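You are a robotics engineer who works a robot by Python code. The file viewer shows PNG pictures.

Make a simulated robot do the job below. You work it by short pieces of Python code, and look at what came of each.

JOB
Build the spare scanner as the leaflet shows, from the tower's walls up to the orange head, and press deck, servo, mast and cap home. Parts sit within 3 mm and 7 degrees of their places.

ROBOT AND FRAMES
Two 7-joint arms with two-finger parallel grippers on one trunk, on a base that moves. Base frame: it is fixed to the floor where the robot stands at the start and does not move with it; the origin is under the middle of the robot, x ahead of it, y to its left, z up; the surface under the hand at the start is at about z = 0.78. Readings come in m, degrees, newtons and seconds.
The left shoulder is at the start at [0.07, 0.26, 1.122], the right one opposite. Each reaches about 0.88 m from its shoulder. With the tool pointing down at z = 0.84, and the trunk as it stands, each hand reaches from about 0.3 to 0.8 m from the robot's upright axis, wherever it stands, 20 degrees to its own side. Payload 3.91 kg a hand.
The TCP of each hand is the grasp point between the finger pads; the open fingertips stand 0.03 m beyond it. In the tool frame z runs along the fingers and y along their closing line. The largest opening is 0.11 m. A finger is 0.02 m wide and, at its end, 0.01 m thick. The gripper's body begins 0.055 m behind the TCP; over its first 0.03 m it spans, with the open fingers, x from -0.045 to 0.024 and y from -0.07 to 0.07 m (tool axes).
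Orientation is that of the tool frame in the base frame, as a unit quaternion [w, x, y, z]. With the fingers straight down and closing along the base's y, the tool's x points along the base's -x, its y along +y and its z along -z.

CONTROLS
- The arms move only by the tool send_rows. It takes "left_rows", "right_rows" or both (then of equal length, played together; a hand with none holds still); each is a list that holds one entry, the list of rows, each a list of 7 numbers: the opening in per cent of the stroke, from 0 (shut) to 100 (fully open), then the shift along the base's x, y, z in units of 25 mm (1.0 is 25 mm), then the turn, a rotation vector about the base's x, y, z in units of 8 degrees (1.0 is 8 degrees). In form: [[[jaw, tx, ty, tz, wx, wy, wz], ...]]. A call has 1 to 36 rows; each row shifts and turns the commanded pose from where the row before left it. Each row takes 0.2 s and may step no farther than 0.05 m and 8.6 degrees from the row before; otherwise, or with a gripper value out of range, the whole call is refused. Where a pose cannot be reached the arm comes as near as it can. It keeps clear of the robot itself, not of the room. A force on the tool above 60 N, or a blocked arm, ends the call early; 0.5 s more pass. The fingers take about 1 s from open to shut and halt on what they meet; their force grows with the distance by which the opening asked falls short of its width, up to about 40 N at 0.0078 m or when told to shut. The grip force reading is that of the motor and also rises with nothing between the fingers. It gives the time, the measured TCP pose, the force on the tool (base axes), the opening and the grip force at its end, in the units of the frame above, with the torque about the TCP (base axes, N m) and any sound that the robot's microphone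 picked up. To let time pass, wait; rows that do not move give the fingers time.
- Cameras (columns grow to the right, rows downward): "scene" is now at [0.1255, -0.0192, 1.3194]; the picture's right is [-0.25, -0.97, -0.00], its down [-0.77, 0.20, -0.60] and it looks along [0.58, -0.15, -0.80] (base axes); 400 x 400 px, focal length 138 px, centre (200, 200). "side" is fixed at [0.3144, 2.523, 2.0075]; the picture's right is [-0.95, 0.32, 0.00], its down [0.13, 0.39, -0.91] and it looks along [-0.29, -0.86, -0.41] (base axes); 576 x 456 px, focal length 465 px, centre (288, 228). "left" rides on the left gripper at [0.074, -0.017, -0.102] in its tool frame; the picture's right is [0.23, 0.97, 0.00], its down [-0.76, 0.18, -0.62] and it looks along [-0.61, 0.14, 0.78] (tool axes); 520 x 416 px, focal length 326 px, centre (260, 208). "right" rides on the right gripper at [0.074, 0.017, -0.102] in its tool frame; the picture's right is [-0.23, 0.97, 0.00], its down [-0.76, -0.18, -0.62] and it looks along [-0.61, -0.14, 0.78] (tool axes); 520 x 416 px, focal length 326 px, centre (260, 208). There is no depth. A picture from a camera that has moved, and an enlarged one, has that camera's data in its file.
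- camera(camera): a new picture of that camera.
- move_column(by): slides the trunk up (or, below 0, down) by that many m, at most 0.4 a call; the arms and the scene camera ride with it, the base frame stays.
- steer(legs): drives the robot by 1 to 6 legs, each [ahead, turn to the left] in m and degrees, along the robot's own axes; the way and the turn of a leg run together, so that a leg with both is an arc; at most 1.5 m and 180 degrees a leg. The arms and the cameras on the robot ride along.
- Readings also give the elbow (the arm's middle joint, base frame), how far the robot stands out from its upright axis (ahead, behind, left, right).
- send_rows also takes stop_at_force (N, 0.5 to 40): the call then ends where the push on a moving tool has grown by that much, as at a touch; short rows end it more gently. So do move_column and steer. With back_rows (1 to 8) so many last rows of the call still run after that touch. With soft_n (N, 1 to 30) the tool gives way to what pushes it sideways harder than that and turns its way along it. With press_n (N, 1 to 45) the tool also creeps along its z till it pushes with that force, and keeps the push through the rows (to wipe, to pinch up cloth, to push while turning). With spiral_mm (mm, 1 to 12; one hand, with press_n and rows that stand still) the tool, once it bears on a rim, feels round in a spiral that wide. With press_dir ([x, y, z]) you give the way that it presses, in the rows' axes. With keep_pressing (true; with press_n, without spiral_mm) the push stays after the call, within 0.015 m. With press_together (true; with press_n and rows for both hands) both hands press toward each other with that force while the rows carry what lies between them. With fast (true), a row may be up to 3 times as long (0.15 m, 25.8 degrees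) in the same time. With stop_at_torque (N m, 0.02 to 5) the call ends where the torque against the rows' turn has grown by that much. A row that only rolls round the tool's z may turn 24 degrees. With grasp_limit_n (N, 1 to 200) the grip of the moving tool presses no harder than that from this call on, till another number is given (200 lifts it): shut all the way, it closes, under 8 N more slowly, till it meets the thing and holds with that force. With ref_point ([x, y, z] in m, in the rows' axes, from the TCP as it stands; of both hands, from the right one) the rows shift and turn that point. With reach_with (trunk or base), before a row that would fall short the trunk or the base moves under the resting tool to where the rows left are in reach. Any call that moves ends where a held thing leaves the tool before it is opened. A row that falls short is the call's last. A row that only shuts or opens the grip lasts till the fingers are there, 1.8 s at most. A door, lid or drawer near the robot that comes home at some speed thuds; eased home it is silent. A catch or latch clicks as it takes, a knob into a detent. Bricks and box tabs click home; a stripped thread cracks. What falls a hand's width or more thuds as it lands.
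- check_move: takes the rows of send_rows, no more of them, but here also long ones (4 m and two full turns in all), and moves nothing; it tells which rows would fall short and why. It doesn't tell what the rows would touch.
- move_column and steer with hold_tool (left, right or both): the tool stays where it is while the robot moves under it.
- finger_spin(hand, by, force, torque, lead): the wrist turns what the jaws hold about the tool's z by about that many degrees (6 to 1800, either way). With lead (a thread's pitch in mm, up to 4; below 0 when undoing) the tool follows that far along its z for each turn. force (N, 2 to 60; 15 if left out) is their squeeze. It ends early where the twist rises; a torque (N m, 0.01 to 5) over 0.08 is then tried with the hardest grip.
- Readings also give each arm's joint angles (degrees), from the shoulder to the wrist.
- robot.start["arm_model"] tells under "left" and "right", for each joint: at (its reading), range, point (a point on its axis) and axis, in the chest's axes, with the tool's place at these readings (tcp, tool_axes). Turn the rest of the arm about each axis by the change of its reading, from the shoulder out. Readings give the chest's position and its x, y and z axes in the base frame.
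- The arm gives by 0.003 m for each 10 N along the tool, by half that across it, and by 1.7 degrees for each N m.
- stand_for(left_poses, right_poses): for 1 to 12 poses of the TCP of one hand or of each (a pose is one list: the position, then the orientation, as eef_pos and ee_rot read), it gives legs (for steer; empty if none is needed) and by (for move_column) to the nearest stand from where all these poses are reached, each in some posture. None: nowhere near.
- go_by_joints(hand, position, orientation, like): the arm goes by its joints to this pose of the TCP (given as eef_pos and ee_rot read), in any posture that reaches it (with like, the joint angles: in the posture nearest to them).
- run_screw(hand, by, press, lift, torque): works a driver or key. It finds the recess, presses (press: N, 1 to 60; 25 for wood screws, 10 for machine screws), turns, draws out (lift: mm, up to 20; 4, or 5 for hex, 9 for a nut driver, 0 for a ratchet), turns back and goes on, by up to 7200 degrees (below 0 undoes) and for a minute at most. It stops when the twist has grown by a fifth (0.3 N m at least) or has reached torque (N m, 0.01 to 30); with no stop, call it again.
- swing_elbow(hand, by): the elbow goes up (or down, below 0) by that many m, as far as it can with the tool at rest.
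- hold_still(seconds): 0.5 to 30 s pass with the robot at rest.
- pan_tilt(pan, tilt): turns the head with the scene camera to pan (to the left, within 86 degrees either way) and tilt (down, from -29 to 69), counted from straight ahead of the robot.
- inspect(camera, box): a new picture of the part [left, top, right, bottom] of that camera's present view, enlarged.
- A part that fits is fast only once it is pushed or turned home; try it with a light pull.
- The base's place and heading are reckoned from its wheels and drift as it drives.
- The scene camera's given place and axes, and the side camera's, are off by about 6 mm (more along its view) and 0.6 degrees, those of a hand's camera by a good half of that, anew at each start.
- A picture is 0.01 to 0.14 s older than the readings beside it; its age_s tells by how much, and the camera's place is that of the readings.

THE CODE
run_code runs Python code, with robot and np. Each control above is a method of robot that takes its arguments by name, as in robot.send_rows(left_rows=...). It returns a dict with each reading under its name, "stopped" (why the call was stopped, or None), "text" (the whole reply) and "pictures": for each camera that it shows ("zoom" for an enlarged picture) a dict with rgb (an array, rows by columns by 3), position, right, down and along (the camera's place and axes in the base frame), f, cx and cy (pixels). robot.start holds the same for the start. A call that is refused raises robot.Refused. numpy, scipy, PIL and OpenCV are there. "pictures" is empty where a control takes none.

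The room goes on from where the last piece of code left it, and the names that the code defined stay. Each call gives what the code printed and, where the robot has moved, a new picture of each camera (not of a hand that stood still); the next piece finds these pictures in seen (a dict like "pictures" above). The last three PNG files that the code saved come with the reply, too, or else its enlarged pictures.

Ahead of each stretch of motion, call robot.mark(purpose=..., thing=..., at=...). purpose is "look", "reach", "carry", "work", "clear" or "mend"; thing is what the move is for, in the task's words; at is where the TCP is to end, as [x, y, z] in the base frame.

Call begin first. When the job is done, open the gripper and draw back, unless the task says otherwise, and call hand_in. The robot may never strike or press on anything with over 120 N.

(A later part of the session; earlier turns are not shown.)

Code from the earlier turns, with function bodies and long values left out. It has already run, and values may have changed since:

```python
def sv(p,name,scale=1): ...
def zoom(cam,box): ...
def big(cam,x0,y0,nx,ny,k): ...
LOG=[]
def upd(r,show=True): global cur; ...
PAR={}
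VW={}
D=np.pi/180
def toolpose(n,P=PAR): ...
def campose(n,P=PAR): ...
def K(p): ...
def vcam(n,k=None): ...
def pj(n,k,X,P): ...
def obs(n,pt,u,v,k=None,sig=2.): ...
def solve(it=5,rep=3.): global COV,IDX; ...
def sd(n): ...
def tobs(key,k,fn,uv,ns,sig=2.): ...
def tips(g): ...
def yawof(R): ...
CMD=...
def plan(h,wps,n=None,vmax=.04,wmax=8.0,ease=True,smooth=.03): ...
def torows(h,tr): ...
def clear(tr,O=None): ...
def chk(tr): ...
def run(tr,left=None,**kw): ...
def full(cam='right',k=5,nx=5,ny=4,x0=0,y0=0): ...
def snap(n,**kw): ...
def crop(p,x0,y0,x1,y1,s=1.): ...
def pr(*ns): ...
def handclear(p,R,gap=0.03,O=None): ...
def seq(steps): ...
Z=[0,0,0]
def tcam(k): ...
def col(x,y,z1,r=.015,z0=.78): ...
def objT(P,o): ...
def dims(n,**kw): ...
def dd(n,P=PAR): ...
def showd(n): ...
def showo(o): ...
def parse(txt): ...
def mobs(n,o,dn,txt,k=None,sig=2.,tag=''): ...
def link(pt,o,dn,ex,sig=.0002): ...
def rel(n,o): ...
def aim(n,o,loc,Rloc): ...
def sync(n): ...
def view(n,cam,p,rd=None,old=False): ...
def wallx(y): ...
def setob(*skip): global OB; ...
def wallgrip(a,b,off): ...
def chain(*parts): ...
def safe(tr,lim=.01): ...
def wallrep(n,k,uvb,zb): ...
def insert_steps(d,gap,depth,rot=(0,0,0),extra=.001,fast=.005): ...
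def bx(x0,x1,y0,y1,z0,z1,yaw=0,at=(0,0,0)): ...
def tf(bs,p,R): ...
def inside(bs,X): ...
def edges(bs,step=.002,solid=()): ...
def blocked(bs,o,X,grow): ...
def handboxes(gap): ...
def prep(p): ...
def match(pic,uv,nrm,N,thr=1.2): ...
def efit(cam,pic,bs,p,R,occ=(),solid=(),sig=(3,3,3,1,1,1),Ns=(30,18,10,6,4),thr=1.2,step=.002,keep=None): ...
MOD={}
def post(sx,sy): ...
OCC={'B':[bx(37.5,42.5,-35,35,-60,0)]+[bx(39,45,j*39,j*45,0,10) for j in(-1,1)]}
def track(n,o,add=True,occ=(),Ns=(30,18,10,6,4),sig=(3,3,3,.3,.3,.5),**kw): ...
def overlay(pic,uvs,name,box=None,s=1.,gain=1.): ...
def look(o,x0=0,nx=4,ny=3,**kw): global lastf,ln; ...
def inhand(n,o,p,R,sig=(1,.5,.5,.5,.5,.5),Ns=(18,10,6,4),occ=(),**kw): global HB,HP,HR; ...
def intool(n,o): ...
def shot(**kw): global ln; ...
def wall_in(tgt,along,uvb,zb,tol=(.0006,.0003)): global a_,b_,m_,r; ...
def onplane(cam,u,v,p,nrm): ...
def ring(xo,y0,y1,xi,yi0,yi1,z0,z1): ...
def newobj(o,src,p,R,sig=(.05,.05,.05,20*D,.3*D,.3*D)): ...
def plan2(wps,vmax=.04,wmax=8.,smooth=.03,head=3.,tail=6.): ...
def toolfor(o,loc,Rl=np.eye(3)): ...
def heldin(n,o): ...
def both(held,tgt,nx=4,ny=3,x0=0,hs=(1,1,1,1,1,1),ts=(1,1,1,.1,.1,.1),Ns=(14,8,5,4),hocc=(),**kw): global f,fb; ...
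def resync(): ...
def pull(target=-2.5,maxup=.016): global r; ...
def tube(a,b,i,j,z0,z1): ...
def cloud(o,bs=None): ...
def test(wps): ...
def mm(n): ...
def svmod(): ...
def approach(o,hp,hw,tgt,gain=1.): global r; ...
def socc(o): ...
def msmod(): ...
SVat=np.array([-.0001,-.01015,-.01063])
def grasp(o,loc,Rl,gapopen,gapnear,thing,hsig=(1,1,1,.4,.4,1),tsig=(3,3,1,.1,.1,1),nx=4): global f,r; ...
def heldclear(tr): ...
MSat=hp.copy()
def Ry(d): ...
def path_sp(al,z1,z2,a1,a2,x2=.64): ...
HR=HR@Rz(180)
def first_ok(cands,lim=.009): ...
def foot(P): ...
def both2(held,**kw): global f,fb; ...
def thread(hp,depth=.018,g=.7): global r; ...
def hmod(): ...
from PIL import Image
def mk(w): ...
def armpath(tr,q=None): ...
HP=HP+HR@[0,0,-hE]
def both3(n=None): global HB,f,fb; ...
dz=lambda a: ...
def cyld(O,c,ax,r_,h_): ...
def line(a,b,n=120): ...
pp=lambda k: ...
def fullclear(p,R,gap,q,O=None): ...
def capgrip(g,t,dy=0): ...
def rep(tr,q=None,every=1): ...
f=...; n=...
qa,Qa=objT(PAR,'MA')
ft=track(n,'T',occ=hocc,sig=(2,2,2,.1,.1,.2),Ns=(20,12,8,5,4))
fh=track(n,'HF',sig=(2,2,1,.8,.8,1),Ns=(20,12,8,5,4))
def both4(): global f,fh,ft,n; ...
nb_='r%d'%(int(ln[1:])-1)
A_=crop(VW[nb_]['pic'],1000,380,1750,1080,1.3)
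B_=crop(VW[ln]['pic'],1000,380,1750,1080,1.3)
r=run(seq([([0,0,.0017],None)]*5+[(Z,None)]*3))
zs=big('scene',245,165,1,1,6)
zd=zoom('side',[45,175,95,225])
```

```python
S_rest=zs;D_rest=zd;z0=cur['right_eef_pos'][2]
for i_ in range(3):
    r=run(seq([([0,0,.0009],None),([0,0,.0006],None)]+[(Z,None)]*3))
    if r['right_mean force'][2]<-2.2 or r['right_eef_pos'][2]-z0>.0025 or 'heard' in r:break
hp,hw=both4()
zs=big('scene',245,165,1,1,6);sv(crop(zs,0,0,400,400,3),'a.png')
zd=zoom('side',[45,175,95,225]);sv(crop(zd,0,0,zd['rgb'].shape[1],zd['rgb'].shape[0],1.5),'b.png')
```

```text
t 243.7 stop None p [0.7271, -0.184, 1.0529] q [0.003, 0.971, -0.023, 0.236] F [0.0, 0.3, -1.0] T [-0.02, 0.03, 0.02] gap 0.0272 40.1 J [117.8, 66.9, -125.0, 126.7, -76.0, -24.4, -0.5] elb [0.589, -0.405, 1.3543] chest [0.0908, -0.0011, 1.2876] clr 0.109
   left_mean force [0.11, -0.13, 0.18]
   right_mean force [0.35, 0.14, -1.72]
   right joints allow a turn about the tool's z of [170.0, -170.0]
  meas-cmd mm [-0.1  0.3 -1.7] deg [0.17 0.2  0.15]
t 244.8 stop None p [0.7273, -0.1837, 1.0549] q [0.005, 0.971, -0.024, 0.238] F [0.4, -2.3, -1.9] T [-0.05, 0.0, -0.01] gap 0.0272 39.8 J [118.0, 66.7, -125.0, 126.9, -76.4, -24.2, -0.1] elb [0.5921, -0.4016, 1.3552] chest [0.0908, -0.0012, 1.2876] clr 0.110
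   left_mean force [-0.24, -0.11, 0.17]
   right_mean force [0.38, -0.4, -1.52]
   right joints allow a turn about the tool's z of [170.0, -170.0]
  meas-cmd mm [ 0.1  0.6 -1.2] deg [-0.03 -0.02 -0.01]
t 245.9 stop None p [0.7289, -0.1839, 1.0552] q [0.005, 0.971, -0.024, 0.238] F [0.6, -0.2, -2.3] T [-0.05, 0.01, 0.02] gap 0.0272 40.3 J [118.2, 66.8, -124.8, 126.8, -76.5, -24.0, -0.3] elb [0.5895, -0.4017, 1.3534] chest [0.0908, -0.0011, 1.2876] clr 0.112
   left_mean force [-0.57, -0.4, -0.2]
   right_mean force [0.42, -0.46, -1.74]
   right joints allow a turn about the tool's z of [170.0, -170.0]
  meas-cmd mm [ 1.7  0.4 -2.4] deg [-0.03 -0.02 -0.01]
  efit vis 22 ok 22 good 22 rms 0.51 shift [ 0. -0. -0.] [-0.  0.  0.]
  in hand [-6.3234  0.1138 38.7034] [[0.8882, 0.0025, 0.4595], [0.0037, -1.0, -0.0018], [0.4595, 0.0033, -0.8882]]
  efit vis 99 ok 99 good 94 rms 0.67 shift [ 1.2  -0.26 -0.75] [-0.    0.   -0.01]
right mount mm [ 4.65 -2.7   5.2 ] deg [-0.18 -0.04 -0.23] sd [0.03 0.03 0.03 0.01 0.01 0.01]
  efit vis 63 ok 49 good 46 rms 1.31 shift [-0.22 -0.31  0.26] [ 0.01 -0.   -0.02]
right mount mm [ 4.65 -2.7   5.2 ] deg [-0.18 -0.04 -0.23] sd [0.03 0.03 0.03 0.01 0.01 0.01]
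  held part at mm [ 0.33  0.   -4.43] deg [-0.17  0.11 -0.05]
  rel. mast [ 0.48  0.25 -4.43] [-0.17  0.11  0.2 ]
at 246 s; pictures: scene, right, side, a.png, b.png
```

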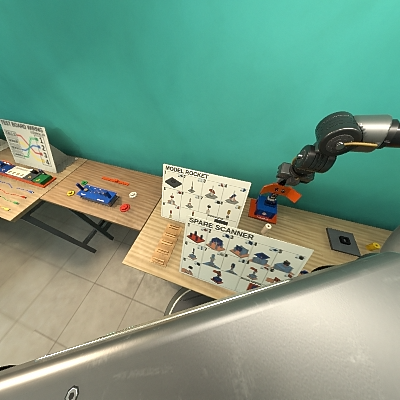

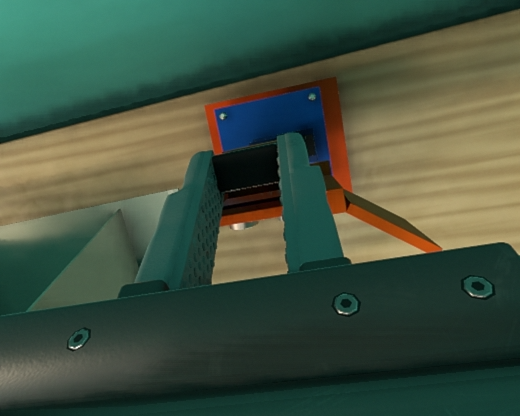

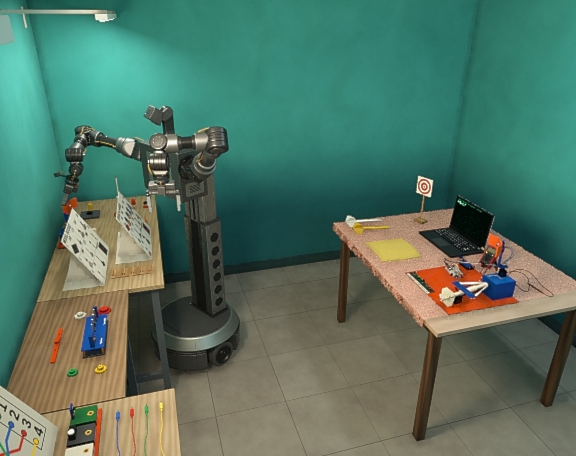

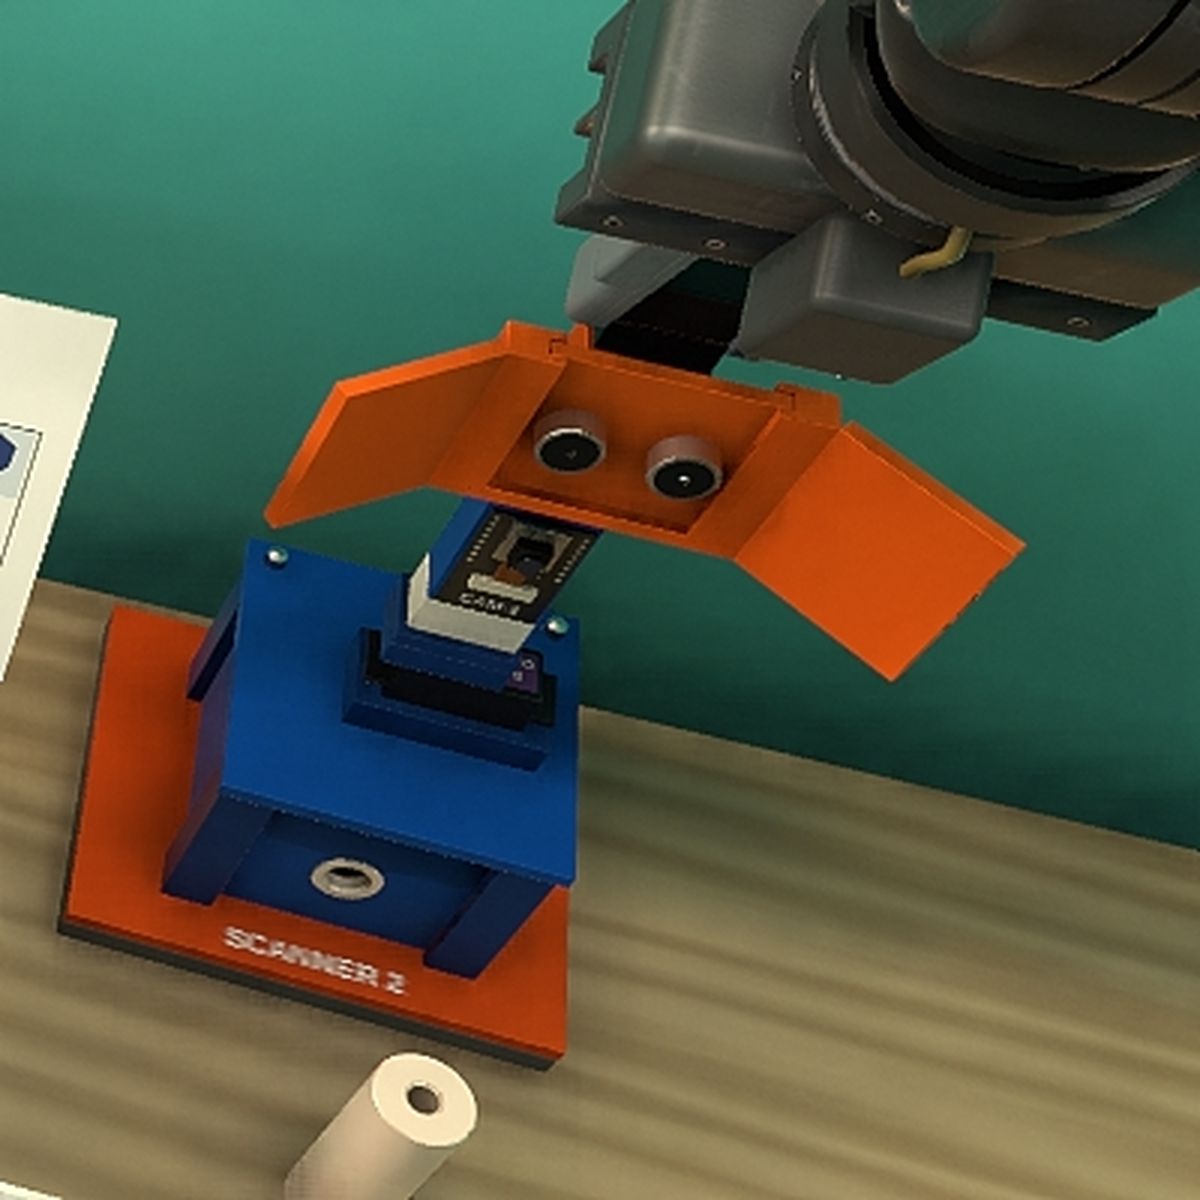

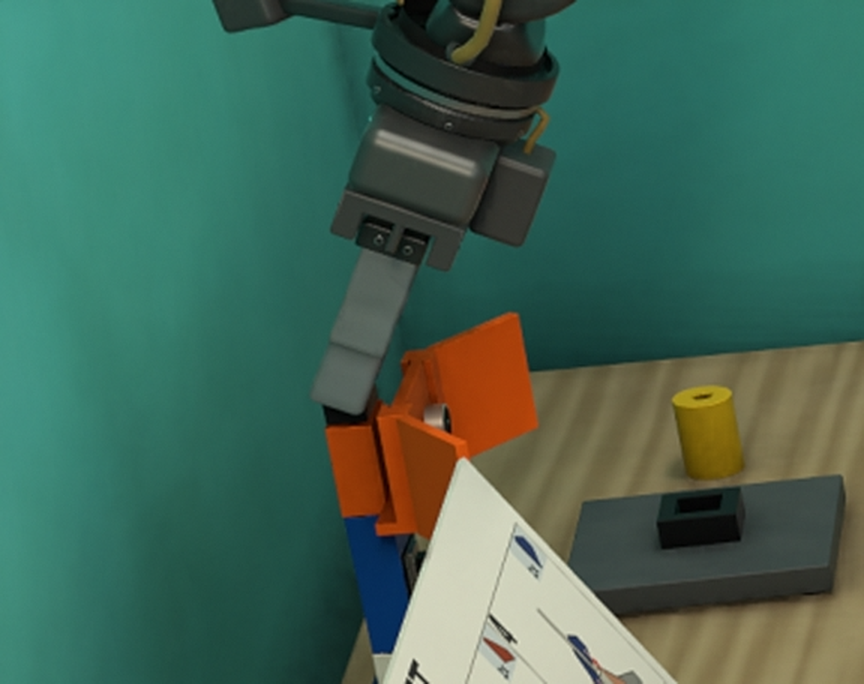

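```python
print({k_:round(float(v_),1) for k_,v_ in mm('dS').items()});print({k_:round(float(v_),1) for k_,v_ in mm('dD').items()})
for o_ in('SV','T','MA'):print(o_,[(np.round((b_[0]-b_[1])*1e3,1).tolist(),np.round((b_[0]+b_[1])*1e3,1).tolist()) for b_ in MOD[o_]])
print(SVat,MSat)
for L_ in LOG:
    if 90<L_['t']<102 or 110<L_['t']<145:print(L_['t'],L_['right_eef_pos'],L_['right_contact_force'],L_.get('right_mean force'),L_['right_ft_torque'],L_['right_finger_gap'],L_.get('heard'),str(L_.get('stopped'))[:30])
Image.fromarray((255*(np.hstack([crop(S_rest,100,170,200,270,8)['rgb'],crop(zs,100,170,200,270,8)['rgb']])/255.)**.55).astype(np.uint8)).save('a.png')
```

```text
{'a': 9.8, 'b': 19.8, 'h': 36.8, 'f': 9.5, 'F': 26.9, 'g': 28.7, 'k': 46.7, 'm': 2.4, 'l': 5.0, 'c': 10.1}
{'S': 49.9, 't': 4.5, 'u': 14.8, 'v': 27.8, 'c': -10.0, 'H': 15.5, 'i': 10.4, 'j': 20.5, 'p': 42.0}
SV [([-9.8, -19.8, 0.0], [9.8, 19.8, 36.9]), ([-9.5, -27.0, 26.3], [9.5, -19.8, 28.8]), ([-9.5, 19.8, 26.3], [9.5, 27.0, 28.8]), ([-2.4, 5.1, 38.9], [2.4, 15.2, 46.8])]
T [([10.4, -49.9, 0.0], [49.9, 49.9, 4.2]), ([-49.9, -49.9, 0.0], [-10.4, 49.9, 4.2]), ([-10.4, -49.9, 0.0], [10.4, -30.4, 4.2]), ([-10.4, 10.5, 0.0], [10.4, 49.9, 4.2]), ([10.4, -37.8, 4.2], [14.8, 17.9, 15.4]), ([-14.8, -37.8, 4.2], [-10.4, 17.9, 15.4]), ([-10.4, -37.8, 4.2], [10.4, -30.4, 15.4]), ([-10.4, 10.5, 4.2], [10.4, 17.8, 15.4]), ([-9.9, -30.0, -10.6], [9.7, 9.7, 26.2]), ([-9.6, -37.1, 15.7], [9.4, -30.0, 18.2]), ([-9.6, 9.7, 15.7], [9.4, 16.8, 18.2]), ([-2.5, -5.1, 28.2], [2.3, 5.0, 36.2])]
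MA [([-11.9, -16.9, -139.0], [11.9, 16.9, -126.0]), ([-3.9, -9.9, -126.0], [3.9, 9.9, 0.0])]
[-0.0001 -0.0101 -0.0106] [ 0.0001 -0.      0.0285]
92.8 [0.7393, -0.183, 0.9068] [-0.3, 0.5, -0.6] None [-0.01, -0.03, 0.01] 0.0292 None None
95.6 [0.74, -0.1828, 0.8938] [-2.2, -0.5, -1.3] None [-0.01, -0.12, -0.04] 0.0292 snap stopped in row 11 (right hand)
96.8 [0.74, -0.1827, 0.8938] [-2.0, -4.3, 19.2] [-0.66, -3.17, 16.2] [-0.05, 0.01, 0.0] 0.0292 None None
97.9 [0.74, -0.1827, 0.8938] [-1.6, -2.9, 15.9] [-0.78, -3.44, 16.71] [-0.06, 0.0, 0.04] 0.0292 None None
99.4 [0.74, -0.1828, 0.8938] [0.0, -0.1, 2.6] [-0.84, -0.38, 2.28] [-0.04, -0.11, 0.0] 0.0292 None None
100.3 [0.74, -0.1828, 0.8938] [-0.8, 0.0, 0.7] [-0.62, 0.29, -0.25] [0.0, -0.16, -0.03] 0.0292 None None
101.2 [0.74, -0.1828, 0.8938] [-0.9, 1.5, -2.9] [-1.76, 0.27, -2.61] [-0.05, -0.18, 0.0] 0.0292 None None
114.1 [0.7398, -0.1945, 0.9408] [-0.3, 0.7, -0.7] None [0.02, 0.0, 0.03] 0.0188 None None
114.8 [0.739, -0.194, 0.9344] [0.2, 1.0, -1.2] None [0.01, 0.05, 0.01] 0.0188 None None
118.0 [0.7393, -0.1939, 0.9057] [0.5, -1.9, 7.7] None [0.02, 0.11, 0.02] 0.0188 snap None
119.5 [0.7392, -0.1938, 0.9056] [0.7, -5.2, 25.1] [1.17, -6.53, 25.29] [0.02, 0.12, 0.05] 0.0188 None None
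121.4 [0.7393, -0.1938, 0.9057] [-0.1, -2.2, -2.2] [-0.4, -2.11, -2.52] [0.04, -0.07, 0.01] 0.0188 None None
122.2 [0.7401, -0.193, 0.9071] [0.2, 0.2, 0.1] [-0.11, -0.66, -0.95] [0.0, 0.01, -0.03] 0.0338 None None
125.6 [0.5969, -0.252, 0.9617] [0.6, 0.3, -0.1] None [-0.02, -0.03, 0.02] 0.0296 None None
127.1 [0.597, -0.2532, 0.9149] [-0.1, -0.4, -1.1] None [0.01, 0.01, 0.01] 0.026 None None
128.2 [0.5972, -0.2531, 0.9146] [0.7, -0.2, 0.0] [-0.05, 0.05, 0.13] [0.04, 0.0, 0.0] 0.0071 None None
131.9 [0.7376, -0.1856, 1.0367] [0.1, 0.3, 0.1] None [-0.01, 0.0, -0.01] 0.007 None None
132.7 [0.739, -0.1863, 1.0288] [0.0, 0.1, 0.1] None [0.01, 0.01, 0.03] 0.007 None None
135.7 [0.7404, -0.1854, 1.0203] [0.6, -1.4, 0.1] None [-0.01, -0.02, -0.01] 0.007 snap stopped in row 11 (right hand)
137.1 [0.7403, -0.1853, 1.0203] [1.5, -1.0, 16.0] [1.58, -1.18, 16.32] [-0.12, 0.11, 0.01] 0.007 None None
138.8 [0.7407, -0.1857, 1.0202] [-0.6, -0.1, -4.7] [-0.22, 1.1, -4.8] [0.03, 0.02, 0.0] 0.007 None None
140.4 [0.7406, -0.1857, 1.02] [0.3, 0.3, 0.0] [0.04, 0.1, -0.65] [0.01, -0.03, 0.02] 0.0403 None None
144.6 [0.5745, -0.7111, 0.8451] [-0.4, 0.0, -1.0] None [0.03, 0.0, -0.01] 0.0403 None None
at 246 s; pictures: a.png
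```

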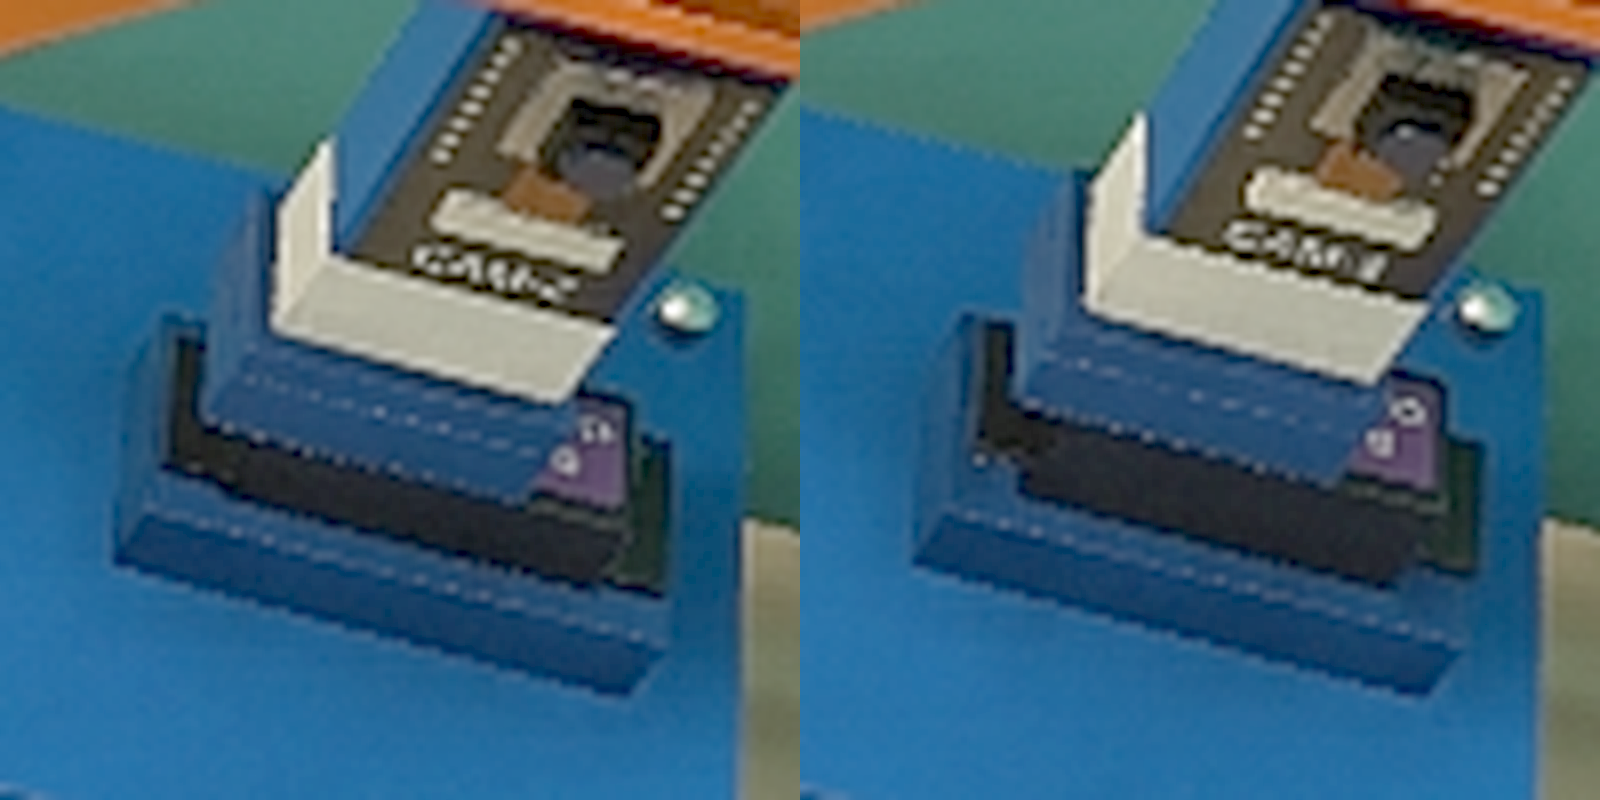

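```python
pn=np.array(cur['right_eef_pos'])
robot.mark(purpose='mend',thing='servo',at=(pn+[0,0,.016]).tolist())
tr=seq([([0,0,a_/1e3],None) for a_ in(1.5,3,3.5,3.5,3,1.5)])
r=run(tr,stop_at_force=4)
def stack():
    global n,ft
    n=shot(nx=4,ny=3);pt_,Rt_=toolpose(n);qh2,Qh2=objT(PAR,'HF');up=pt_[2]-1.0524
    ft=track(n,'T',occ=tf(MOD['HF']+OCC['HF'][1:],qh2+[0,0,up],Qh2)+tf([bx(-12,12,-38,18,15,60)],*objT(PAR,'T')),sig=(2,2,2,.1,.1,.2),Ns=(20,12,8,5,4));solve(3);sync(n)
    hp,hw=heldin(n,'MF');t_,Q_=rel(n,'MF');print('  servo foot offset mm',((t_+Q_@(HP+HR@[0,0,-.16]))[:2]*1e3).round(2));return hp,hw
hp,hw=stack()
zs=big('scene',245,165,1,1,6);sv(crop(zs,0,0,400,400,3),'a.png')
```

```text
t 247.5 stop None p [0.7275, -0.1848, 1.0744] q [0.005, 0.971, -0.024, 0.237] F [0.1, -0.7, -1.1] T [-0.06, 0.05, -0.02] gap 0.0272 39.8 J [120.5, 66.9, -123.6, 127.2, -78.9, -21.3, 0.1] elb [0.5859, -0.4047, 1.3602] chest [0.0907, -0.0012, 1.2876] clr 0.128
   right joints allow a turn about the tool's z of [170.0, -170.0]
  meas-cmd mm [-0.4 -1.   2.3] deg [ 0.1  -0.03 -0.01]
  efit vis 65 ok 65 good 65 rms 0.49 shift [-0.18 -0.75 -0.19] [-0.    0.   -0.01]
right mount mm [ 4.65 -2.7   5.2 ] deg [-0.18 -0.04 -0.23] sd [0.03 0.03 0.03 0.01 0.01 0.01]
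  held part at mm [ 0.49 -0.41 13.49] deg [-0.03  0.1  -0.07]
  servo foot offset mm [ 0.21 -0.49]
at 248 s; pictures: scene, right, side, a.png
```

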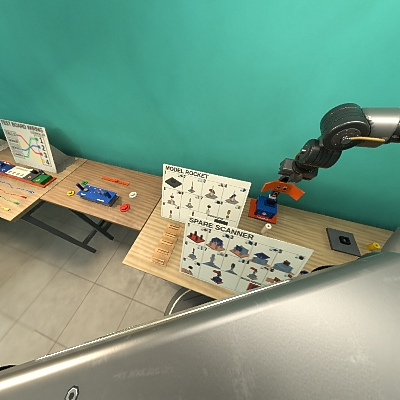

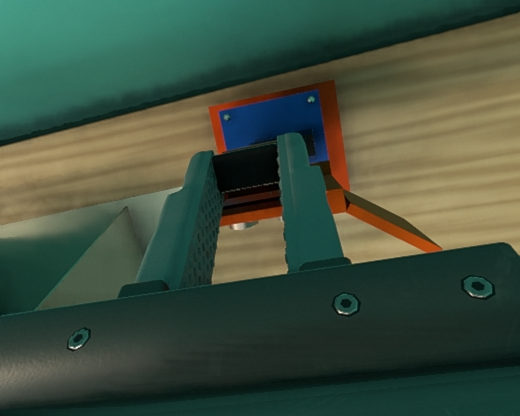

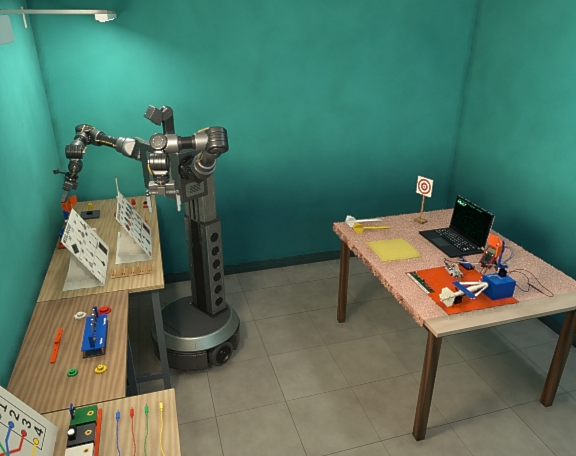

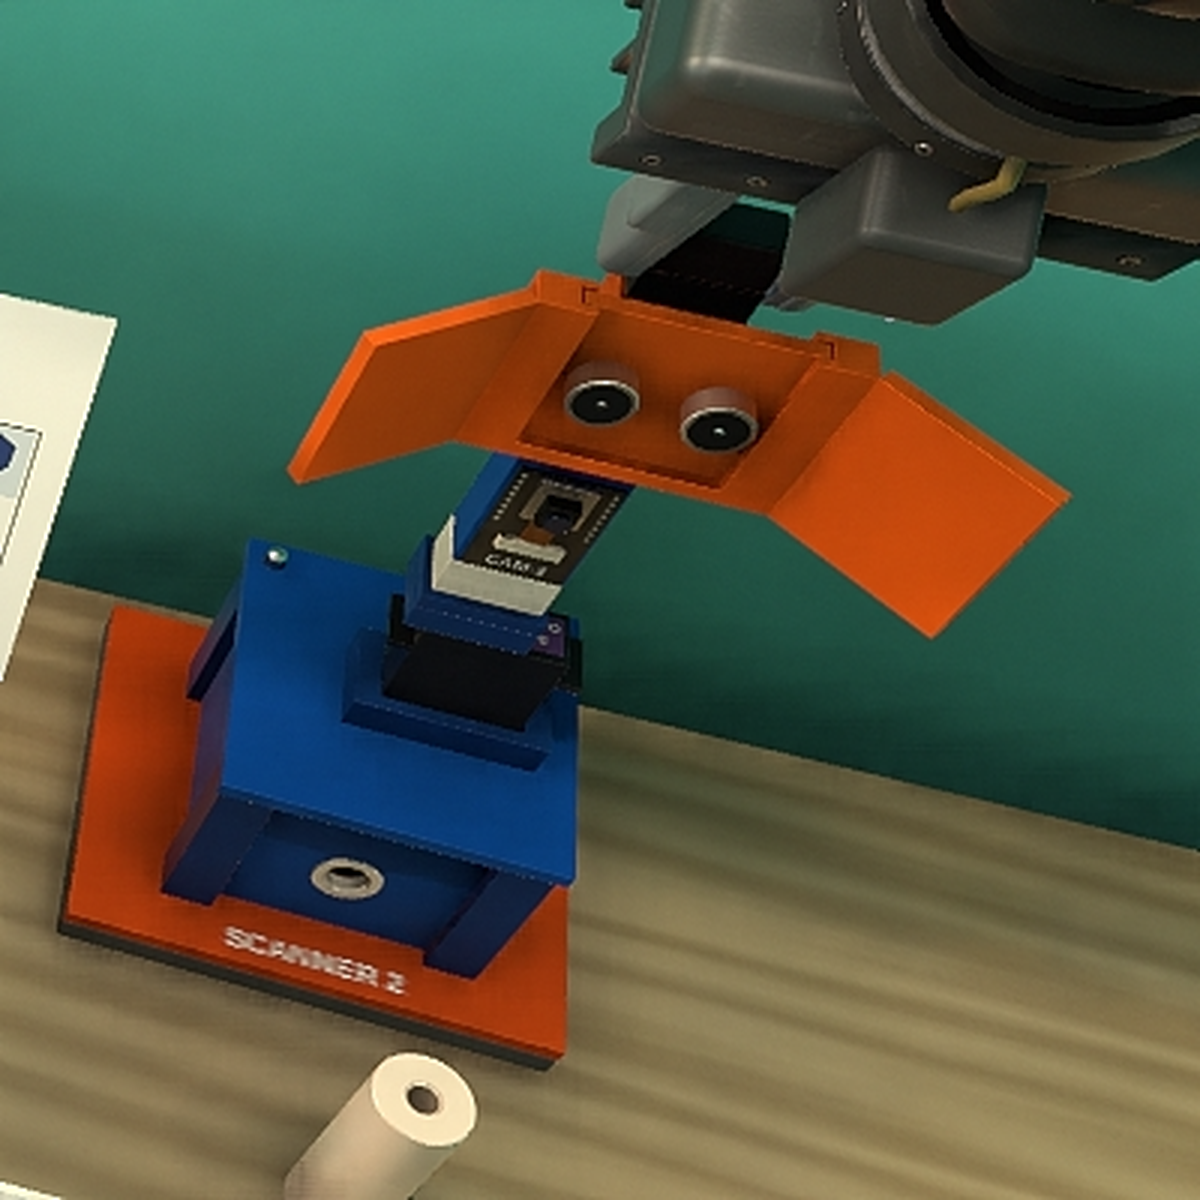

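```python
robot.mark(purpose='mend',thing='servo',at=[.7267,-.1838,1.0524])
tr=seq([([0,0,-a_/1e3],None) for a_ in(1.5,3,3.5,3.5,3,2.5,1.5,1,.8,.7,.6,.6,.5)]+[(Z,None)]*3)
r=run(tr,stop_at_force=11)
for i_ in range(5):
    if r['stopped'] or 'heard' in r or r['right_mean force'][2]>11.5:break
    r=run(seq([([0,-.00005,-.0008],None)]+[(Z,None)]*3))
hp,hw=stack()
zs=big('scene',245,165,1,1,6);sv(crop(zs,0,0,400,400,3),'a.png')
```

```text
t 250.9 stop None p [0.7271, -0.184, 1.0529] q [0.005, 0.971, -0.023, 0.238] F [0.5, 0.0, 5.4] T [-0.07, -0.05, 0.02] gap 0.0272 39.9 J [116.9, 67.0, -124.1, 126.7, -76.4, -24.7, -0.5] elb [0.5884, -0.403, 1.3496] chest [0.0901, -0.0009, 1.2876] clr 0.108
   left_mean force [0.34, 0.22, -0.03]
   right_mean force [0.58, -0.67, 4.62]
   right joints allow a turn about the tool's z of [170.0, -170.0]
   heard snap
  meas-cmd mm [-0.9  0.4  1.6] deg [-0.08 -0.12  0.13]
  efit vis 66 ok 66 good 66 rms 0.47 shift [ 0.23 -0.41 -0.26] [-0.  0.  0.]
right mount mm [ 4.65 -2.7   5.2 ] deg [-0.18 -0.04 -0.23] sd [0.03 0.03 0.03 0.01 0.01 0.01]
  held part at mm [-0.05 -0.59 -7.36] deg [-0.07 -0.06 -0.03]
  servo foot offset mm [ 0.11 -0.79]
at 251 s; pictures: scene, right, side, a.png
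```

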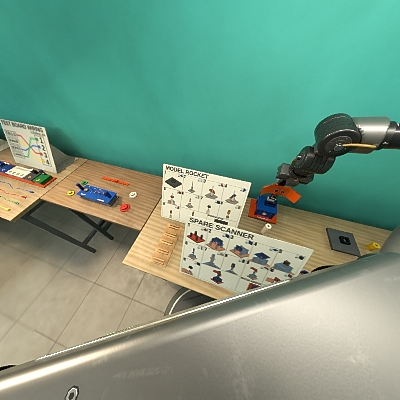

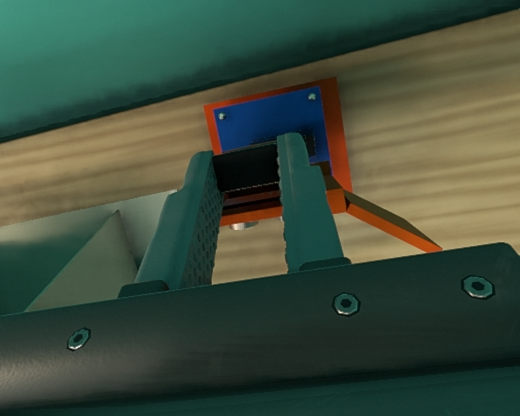

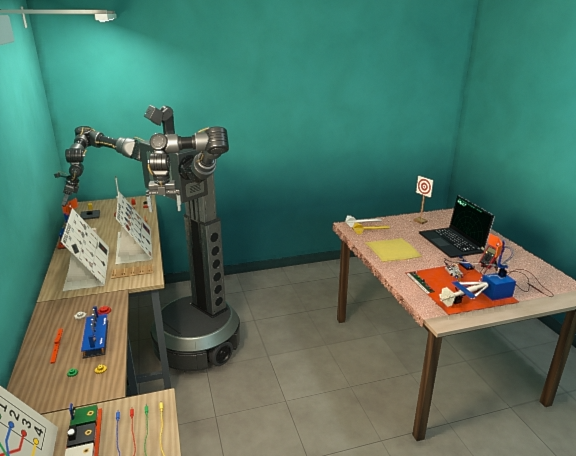

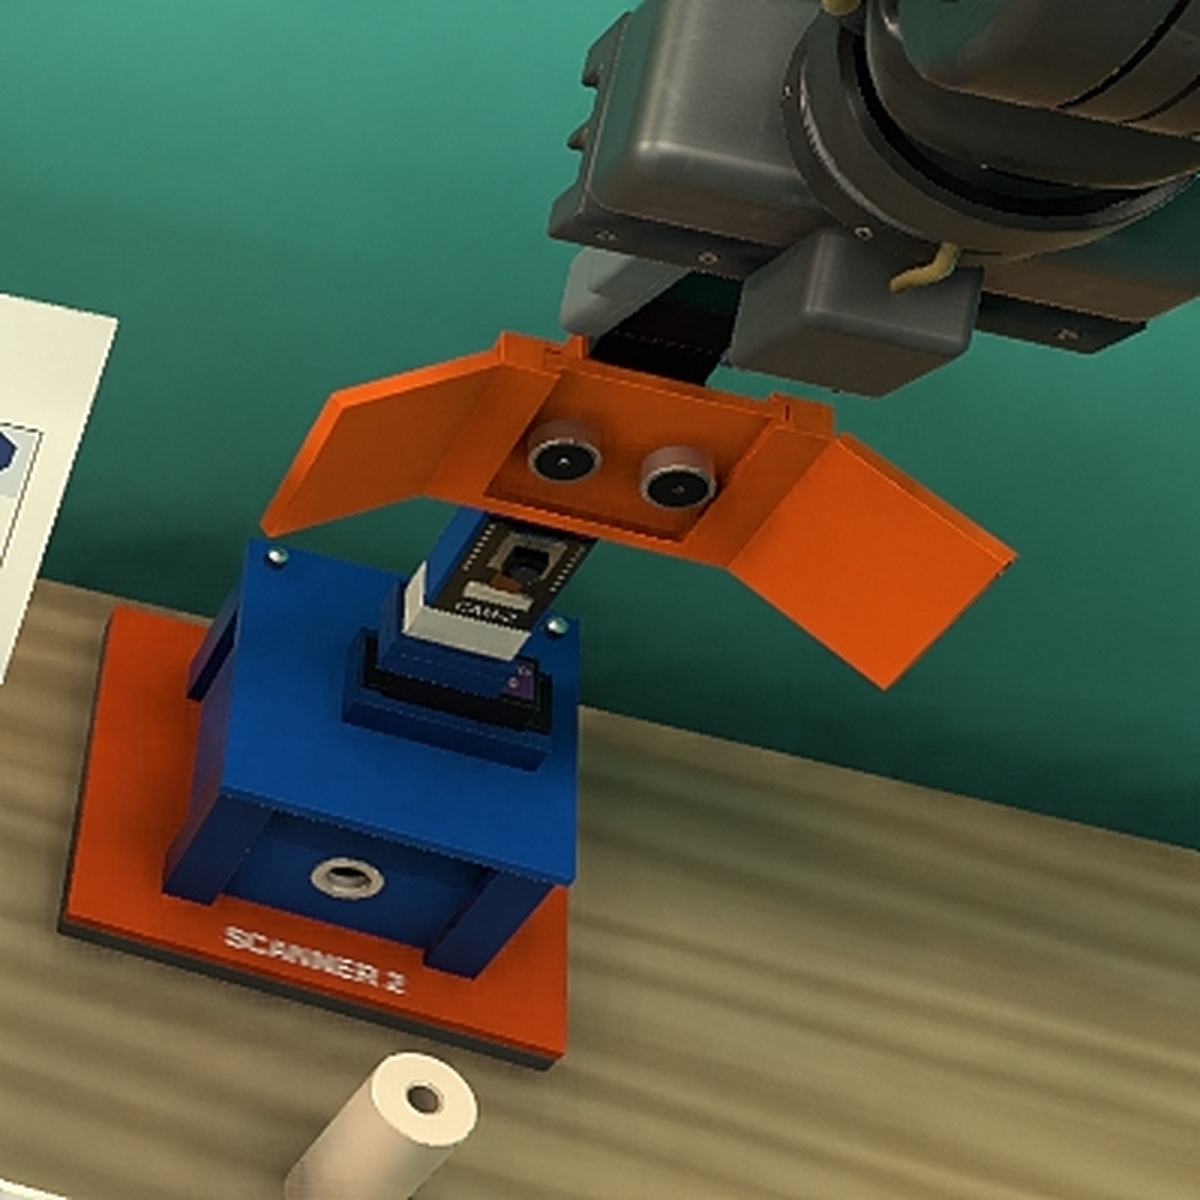

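```python
robot.mark(purpose='work',thing='cap',at=[.7271,-.184,1.053])
r=run(seq([([0,0,.0009],None)]*5+[(Z,None)]*3))
if r['right_mean force'][2]>-3.0 and 'heard' not in r and r['right_eef_pos'][2]<1.0537:
    r=run(seq([([0,0,.0007],None)]+[(Z,None)]*3))
hp,hw=stack()
zs2=big('scene',245,165,1,1,6)
Image.fromarray((255*(np.hstack([crop(zs,90,90,270,270,5)['rgb'],crop(zs2,90,90,270,270,5)['rgb']])/255.)**.6).astype(np.uint8)).save('a.png')
```

```text
t 253.0 stop None p [0.7271, -0.1848, 1.057] q [0.004, 0.971, -0.024, 0.239] F [0.9, 0.0, -0.2] T [-0.04, 0.02, 0.01] gap 0.0272 40.1 J [117.5, 67.2, -123.8, 126.9, -76.9, -24.2, -0.5] elb [0.587, -0.4053, 1.3532] chest [0.0901, -0.0009, 1.2877] clr 0.112
   left_mean force [0.1, 0.08, -0.03]
   right_mean force [-0.35, 0.24, -3.6]
   right joints allow a turn about the tool's z of [170.0, -170.0]
   heard pop
  meas-cmd mm [-0.3 -0.3 -0.6] deg [ 0.11 -0.08  0.  ]
  efit vis 66 ok 66 good 66 rms 0.47 shift [ 0.5  -0.48  0.22] [-0.  0.  0.]
right mount mm [ 4.65 -2.7   5.2 ] deg [-0.18 -0.04 -0.23] sd [0.03 0.03 0.03 0.01 0.01 0.01]
  held part at mm [-0.28 -0.75 -3.42] deg [ 0.08 -0.04 -0.01]
  servo foot offset mm [-0.16 -0.52]
at 253 s; pictures: scene, right, side, a.png
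```

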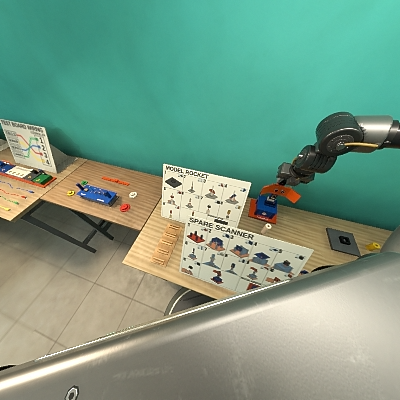

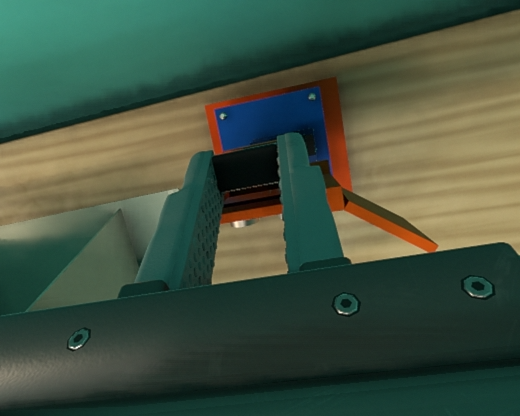

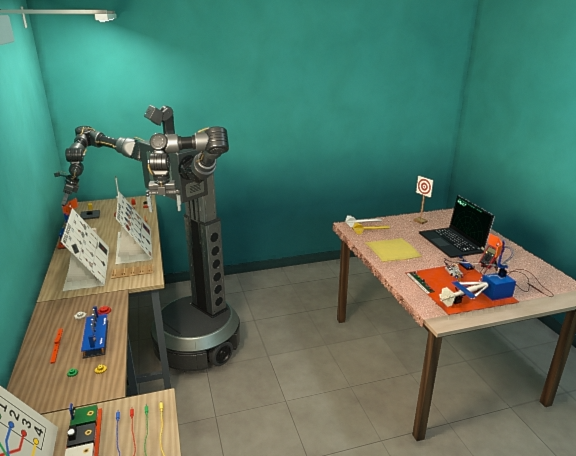

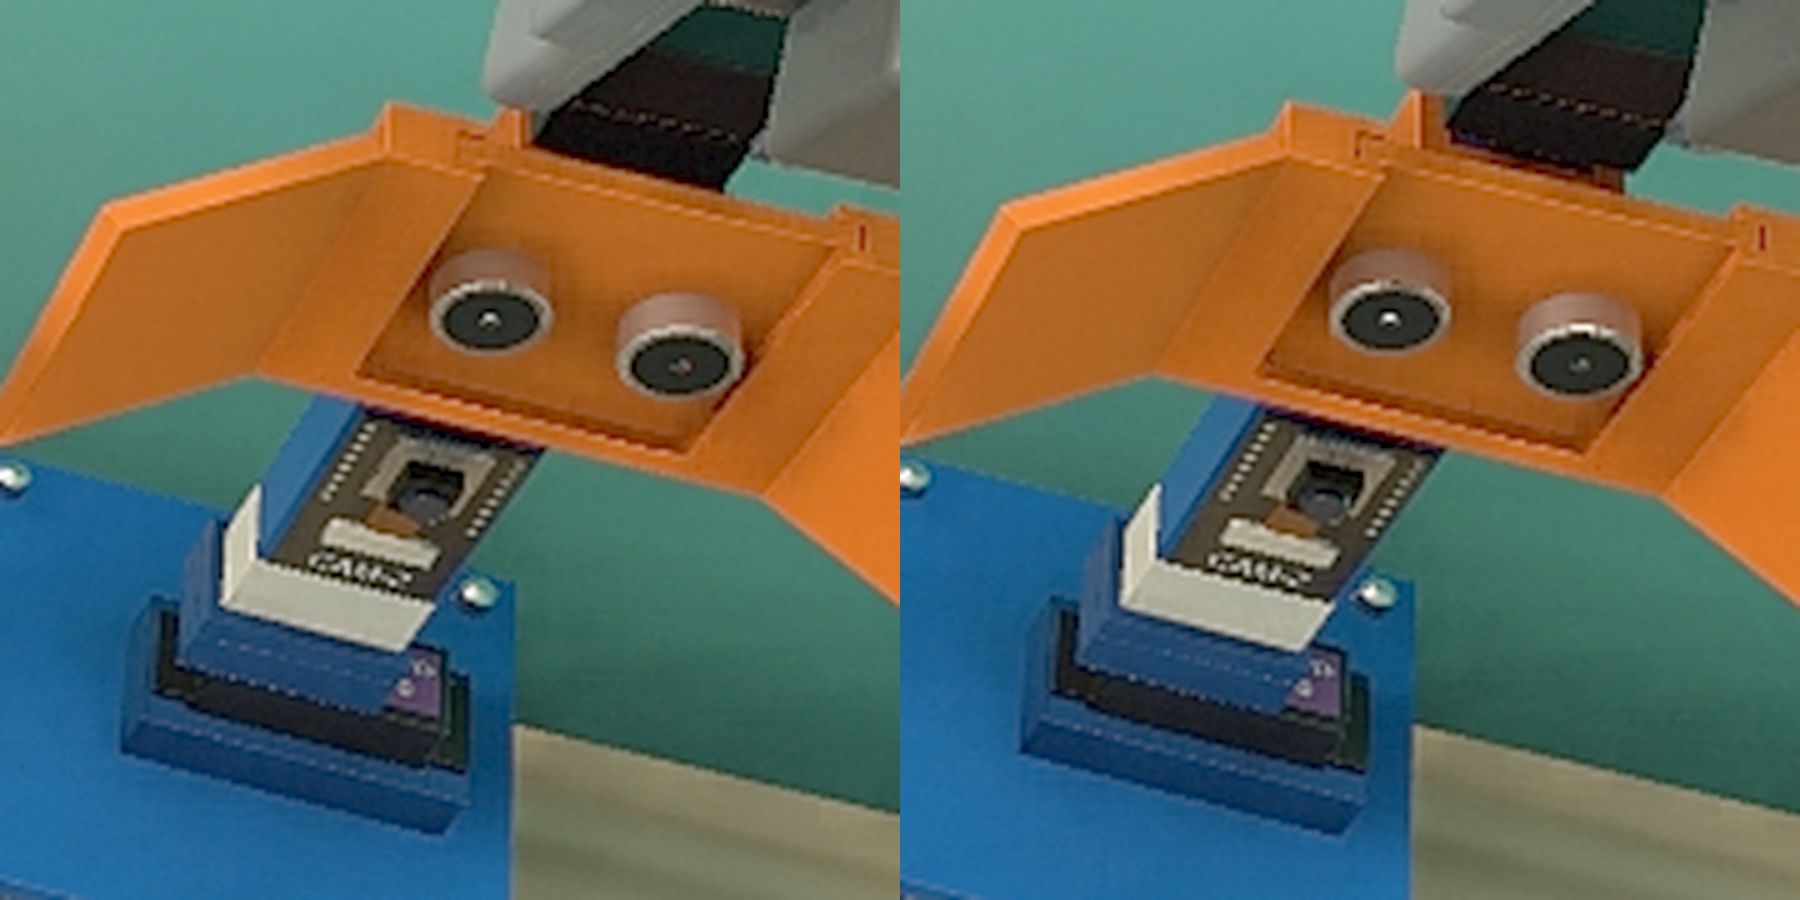

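```python
nS='r%d'%(int(ln[1:])-1);nP=ln
qh2,Qh2=objT(PAR,'HF');newobj('HG','H',qh2,Qh2,sig=(.001,.001,.0003,.7*D,.3*D,.3*D));OCC['HG']=OCC['HF']
for v_ in(nS,nP):track(v_,'HG',sig=(1,1,1,.1,.1,.3),Ns=(14,8,5,4))
solve(3);ref,refw=heldin(nS,'MF');now,_=heldin(nP,'MF')
robot.mark(purpose='mend',thing='cap',at=[.7271,-.184,1.0529])
dxy=Qa@np.r_[(ref-now)[:2],0]
tr=seq([([0,0,a_/1e3],None) for a_ in(1.5,3.5,5,5,2.5)]+[(dxy+[0,0,0],None)]+[([0,0,-a_/1e3],None) for a_ in(2.5,4,3,1.5,.6)])
r=run(tr)
def both5():
    global f,fh,ft,n
    n=shot(nx=4,ny=3);f=inhand(n,'C',HP,HR,sig=(.2,.05,.1,.05,.05,.1),Ns=(8,5,4))
    qh2,Qh2=objT(PAR,'HG');hocc=tf(MOD['HG']+OCC['HG'][1:],qh2,Qh2)
    ft=track(n,'T',occ=hocc,sig=(2,2,2,.1,.1,.2),Ns=(20,12,8,5,4));solve(2)
    fh=track(n,'HG',sig=(1,1,1,.1,.1,.2),Ns=(14,8,5,4));solve(3);sync(n);hp,hw=heldin(n,'MF');a_,b_=heldin(nS,'MF');print('  rel. seat',((hp-a_)*1e3).round(2),(hw-b_).round(2));return hp-a_,hw-b_
hp,hw=both5()
zs=zoom('scene',[262,165,302,205]);sv(crop(zs,0,0,400,400,2.2),'a.png')
```

```text
efit vis 61 ok 48 good 46 rms 1.12 shift [ 0.2  -0.27  0.08] [ 0.01 -0.   -0.04]
  efit vis 76 ok 65 good 59 rms 1.10 shift [ 0.02 -0.3  -0.19] [ 0.01 -0.    0.05]
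right mount mm [ 4.65 -2.7   5.2 ] deg [-0.18 -0.04 -0.23] sd [0.03 0.03 0.03 0.01 0.01 0.01]
  held part at mm [-0.15 -0.6  -7.35] deg [-0.07 -0.09 -0.  ]
  held part at mm [-0.16 -0.71 -3.28] deg [ 0.07  0.   -0.04]
t 255.4 stop None p [0.7268, -0.1857, 1.0618] q [0.004, 0.971, -0.024, 0.237] F [-0.3, -0.2, -0.3] T [0.01, -0.01, 0.0] gap 0.0272 39.9 J [119.2, 66.9, -125.1, 127.1, -76.8, -23.4, -0.2] elb [0.5872, -0.4051, 1.3546] chest [0.0906, -0.0011, 1.2878] clr 0.116
   right joints allow a turn about the tool's z of [170.0, -170.0]
  meas-cmd mm [-0.4 -1.1 -1.1] deg [-0.04  0.13 -0.01]
  efit vis 22 ok 22 good 22 rms 0.56 shift [ 0.01 -0.   -0.  ] [-0.  0.  0.]
  in hand [-6.3085  0.1138 38.702 ] [[0.8882, 0.0025, 0.4594], [0.0038, -1.0, -0.0018], [0.4594, 0.0033, -0.8882]]
  efit vis 98 ok 98 good 98 rms 0.97 shift [-0.05 -0.98  0.66] [0.   0.   0.02]
right mount mm [ 4.65 -2.7   5.2 ] deg [-0.18 -0.04 -0.23] sd [0.03 0.03 0.03 0.01 0.01 0.01]
  efit vis 70 ok 58 good 56 rms 1.03 shift [-0.04 -0.03 -0.01] [ 0.01 -0.   -0.01]
right mount mm [ 4.65 -2.7   5.2 ] deg [-0.18 -0.04 -0.23] sd [0.03 0.03 0.03 0.01 0.01 0.01]
  held part at mm [-0.27 -0.78  1.04] deg [ 0.05  0.1  -0.08]
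  held part at mm [-0.16 -0.62 -7.32] deg [-0.07 -0.1  -0.01]
  rel. seat [-0.11 -0.16  8.36] [ 0.12  0.2  -0.07]
at 255 s; pictures: scene, right, side, a.png
```

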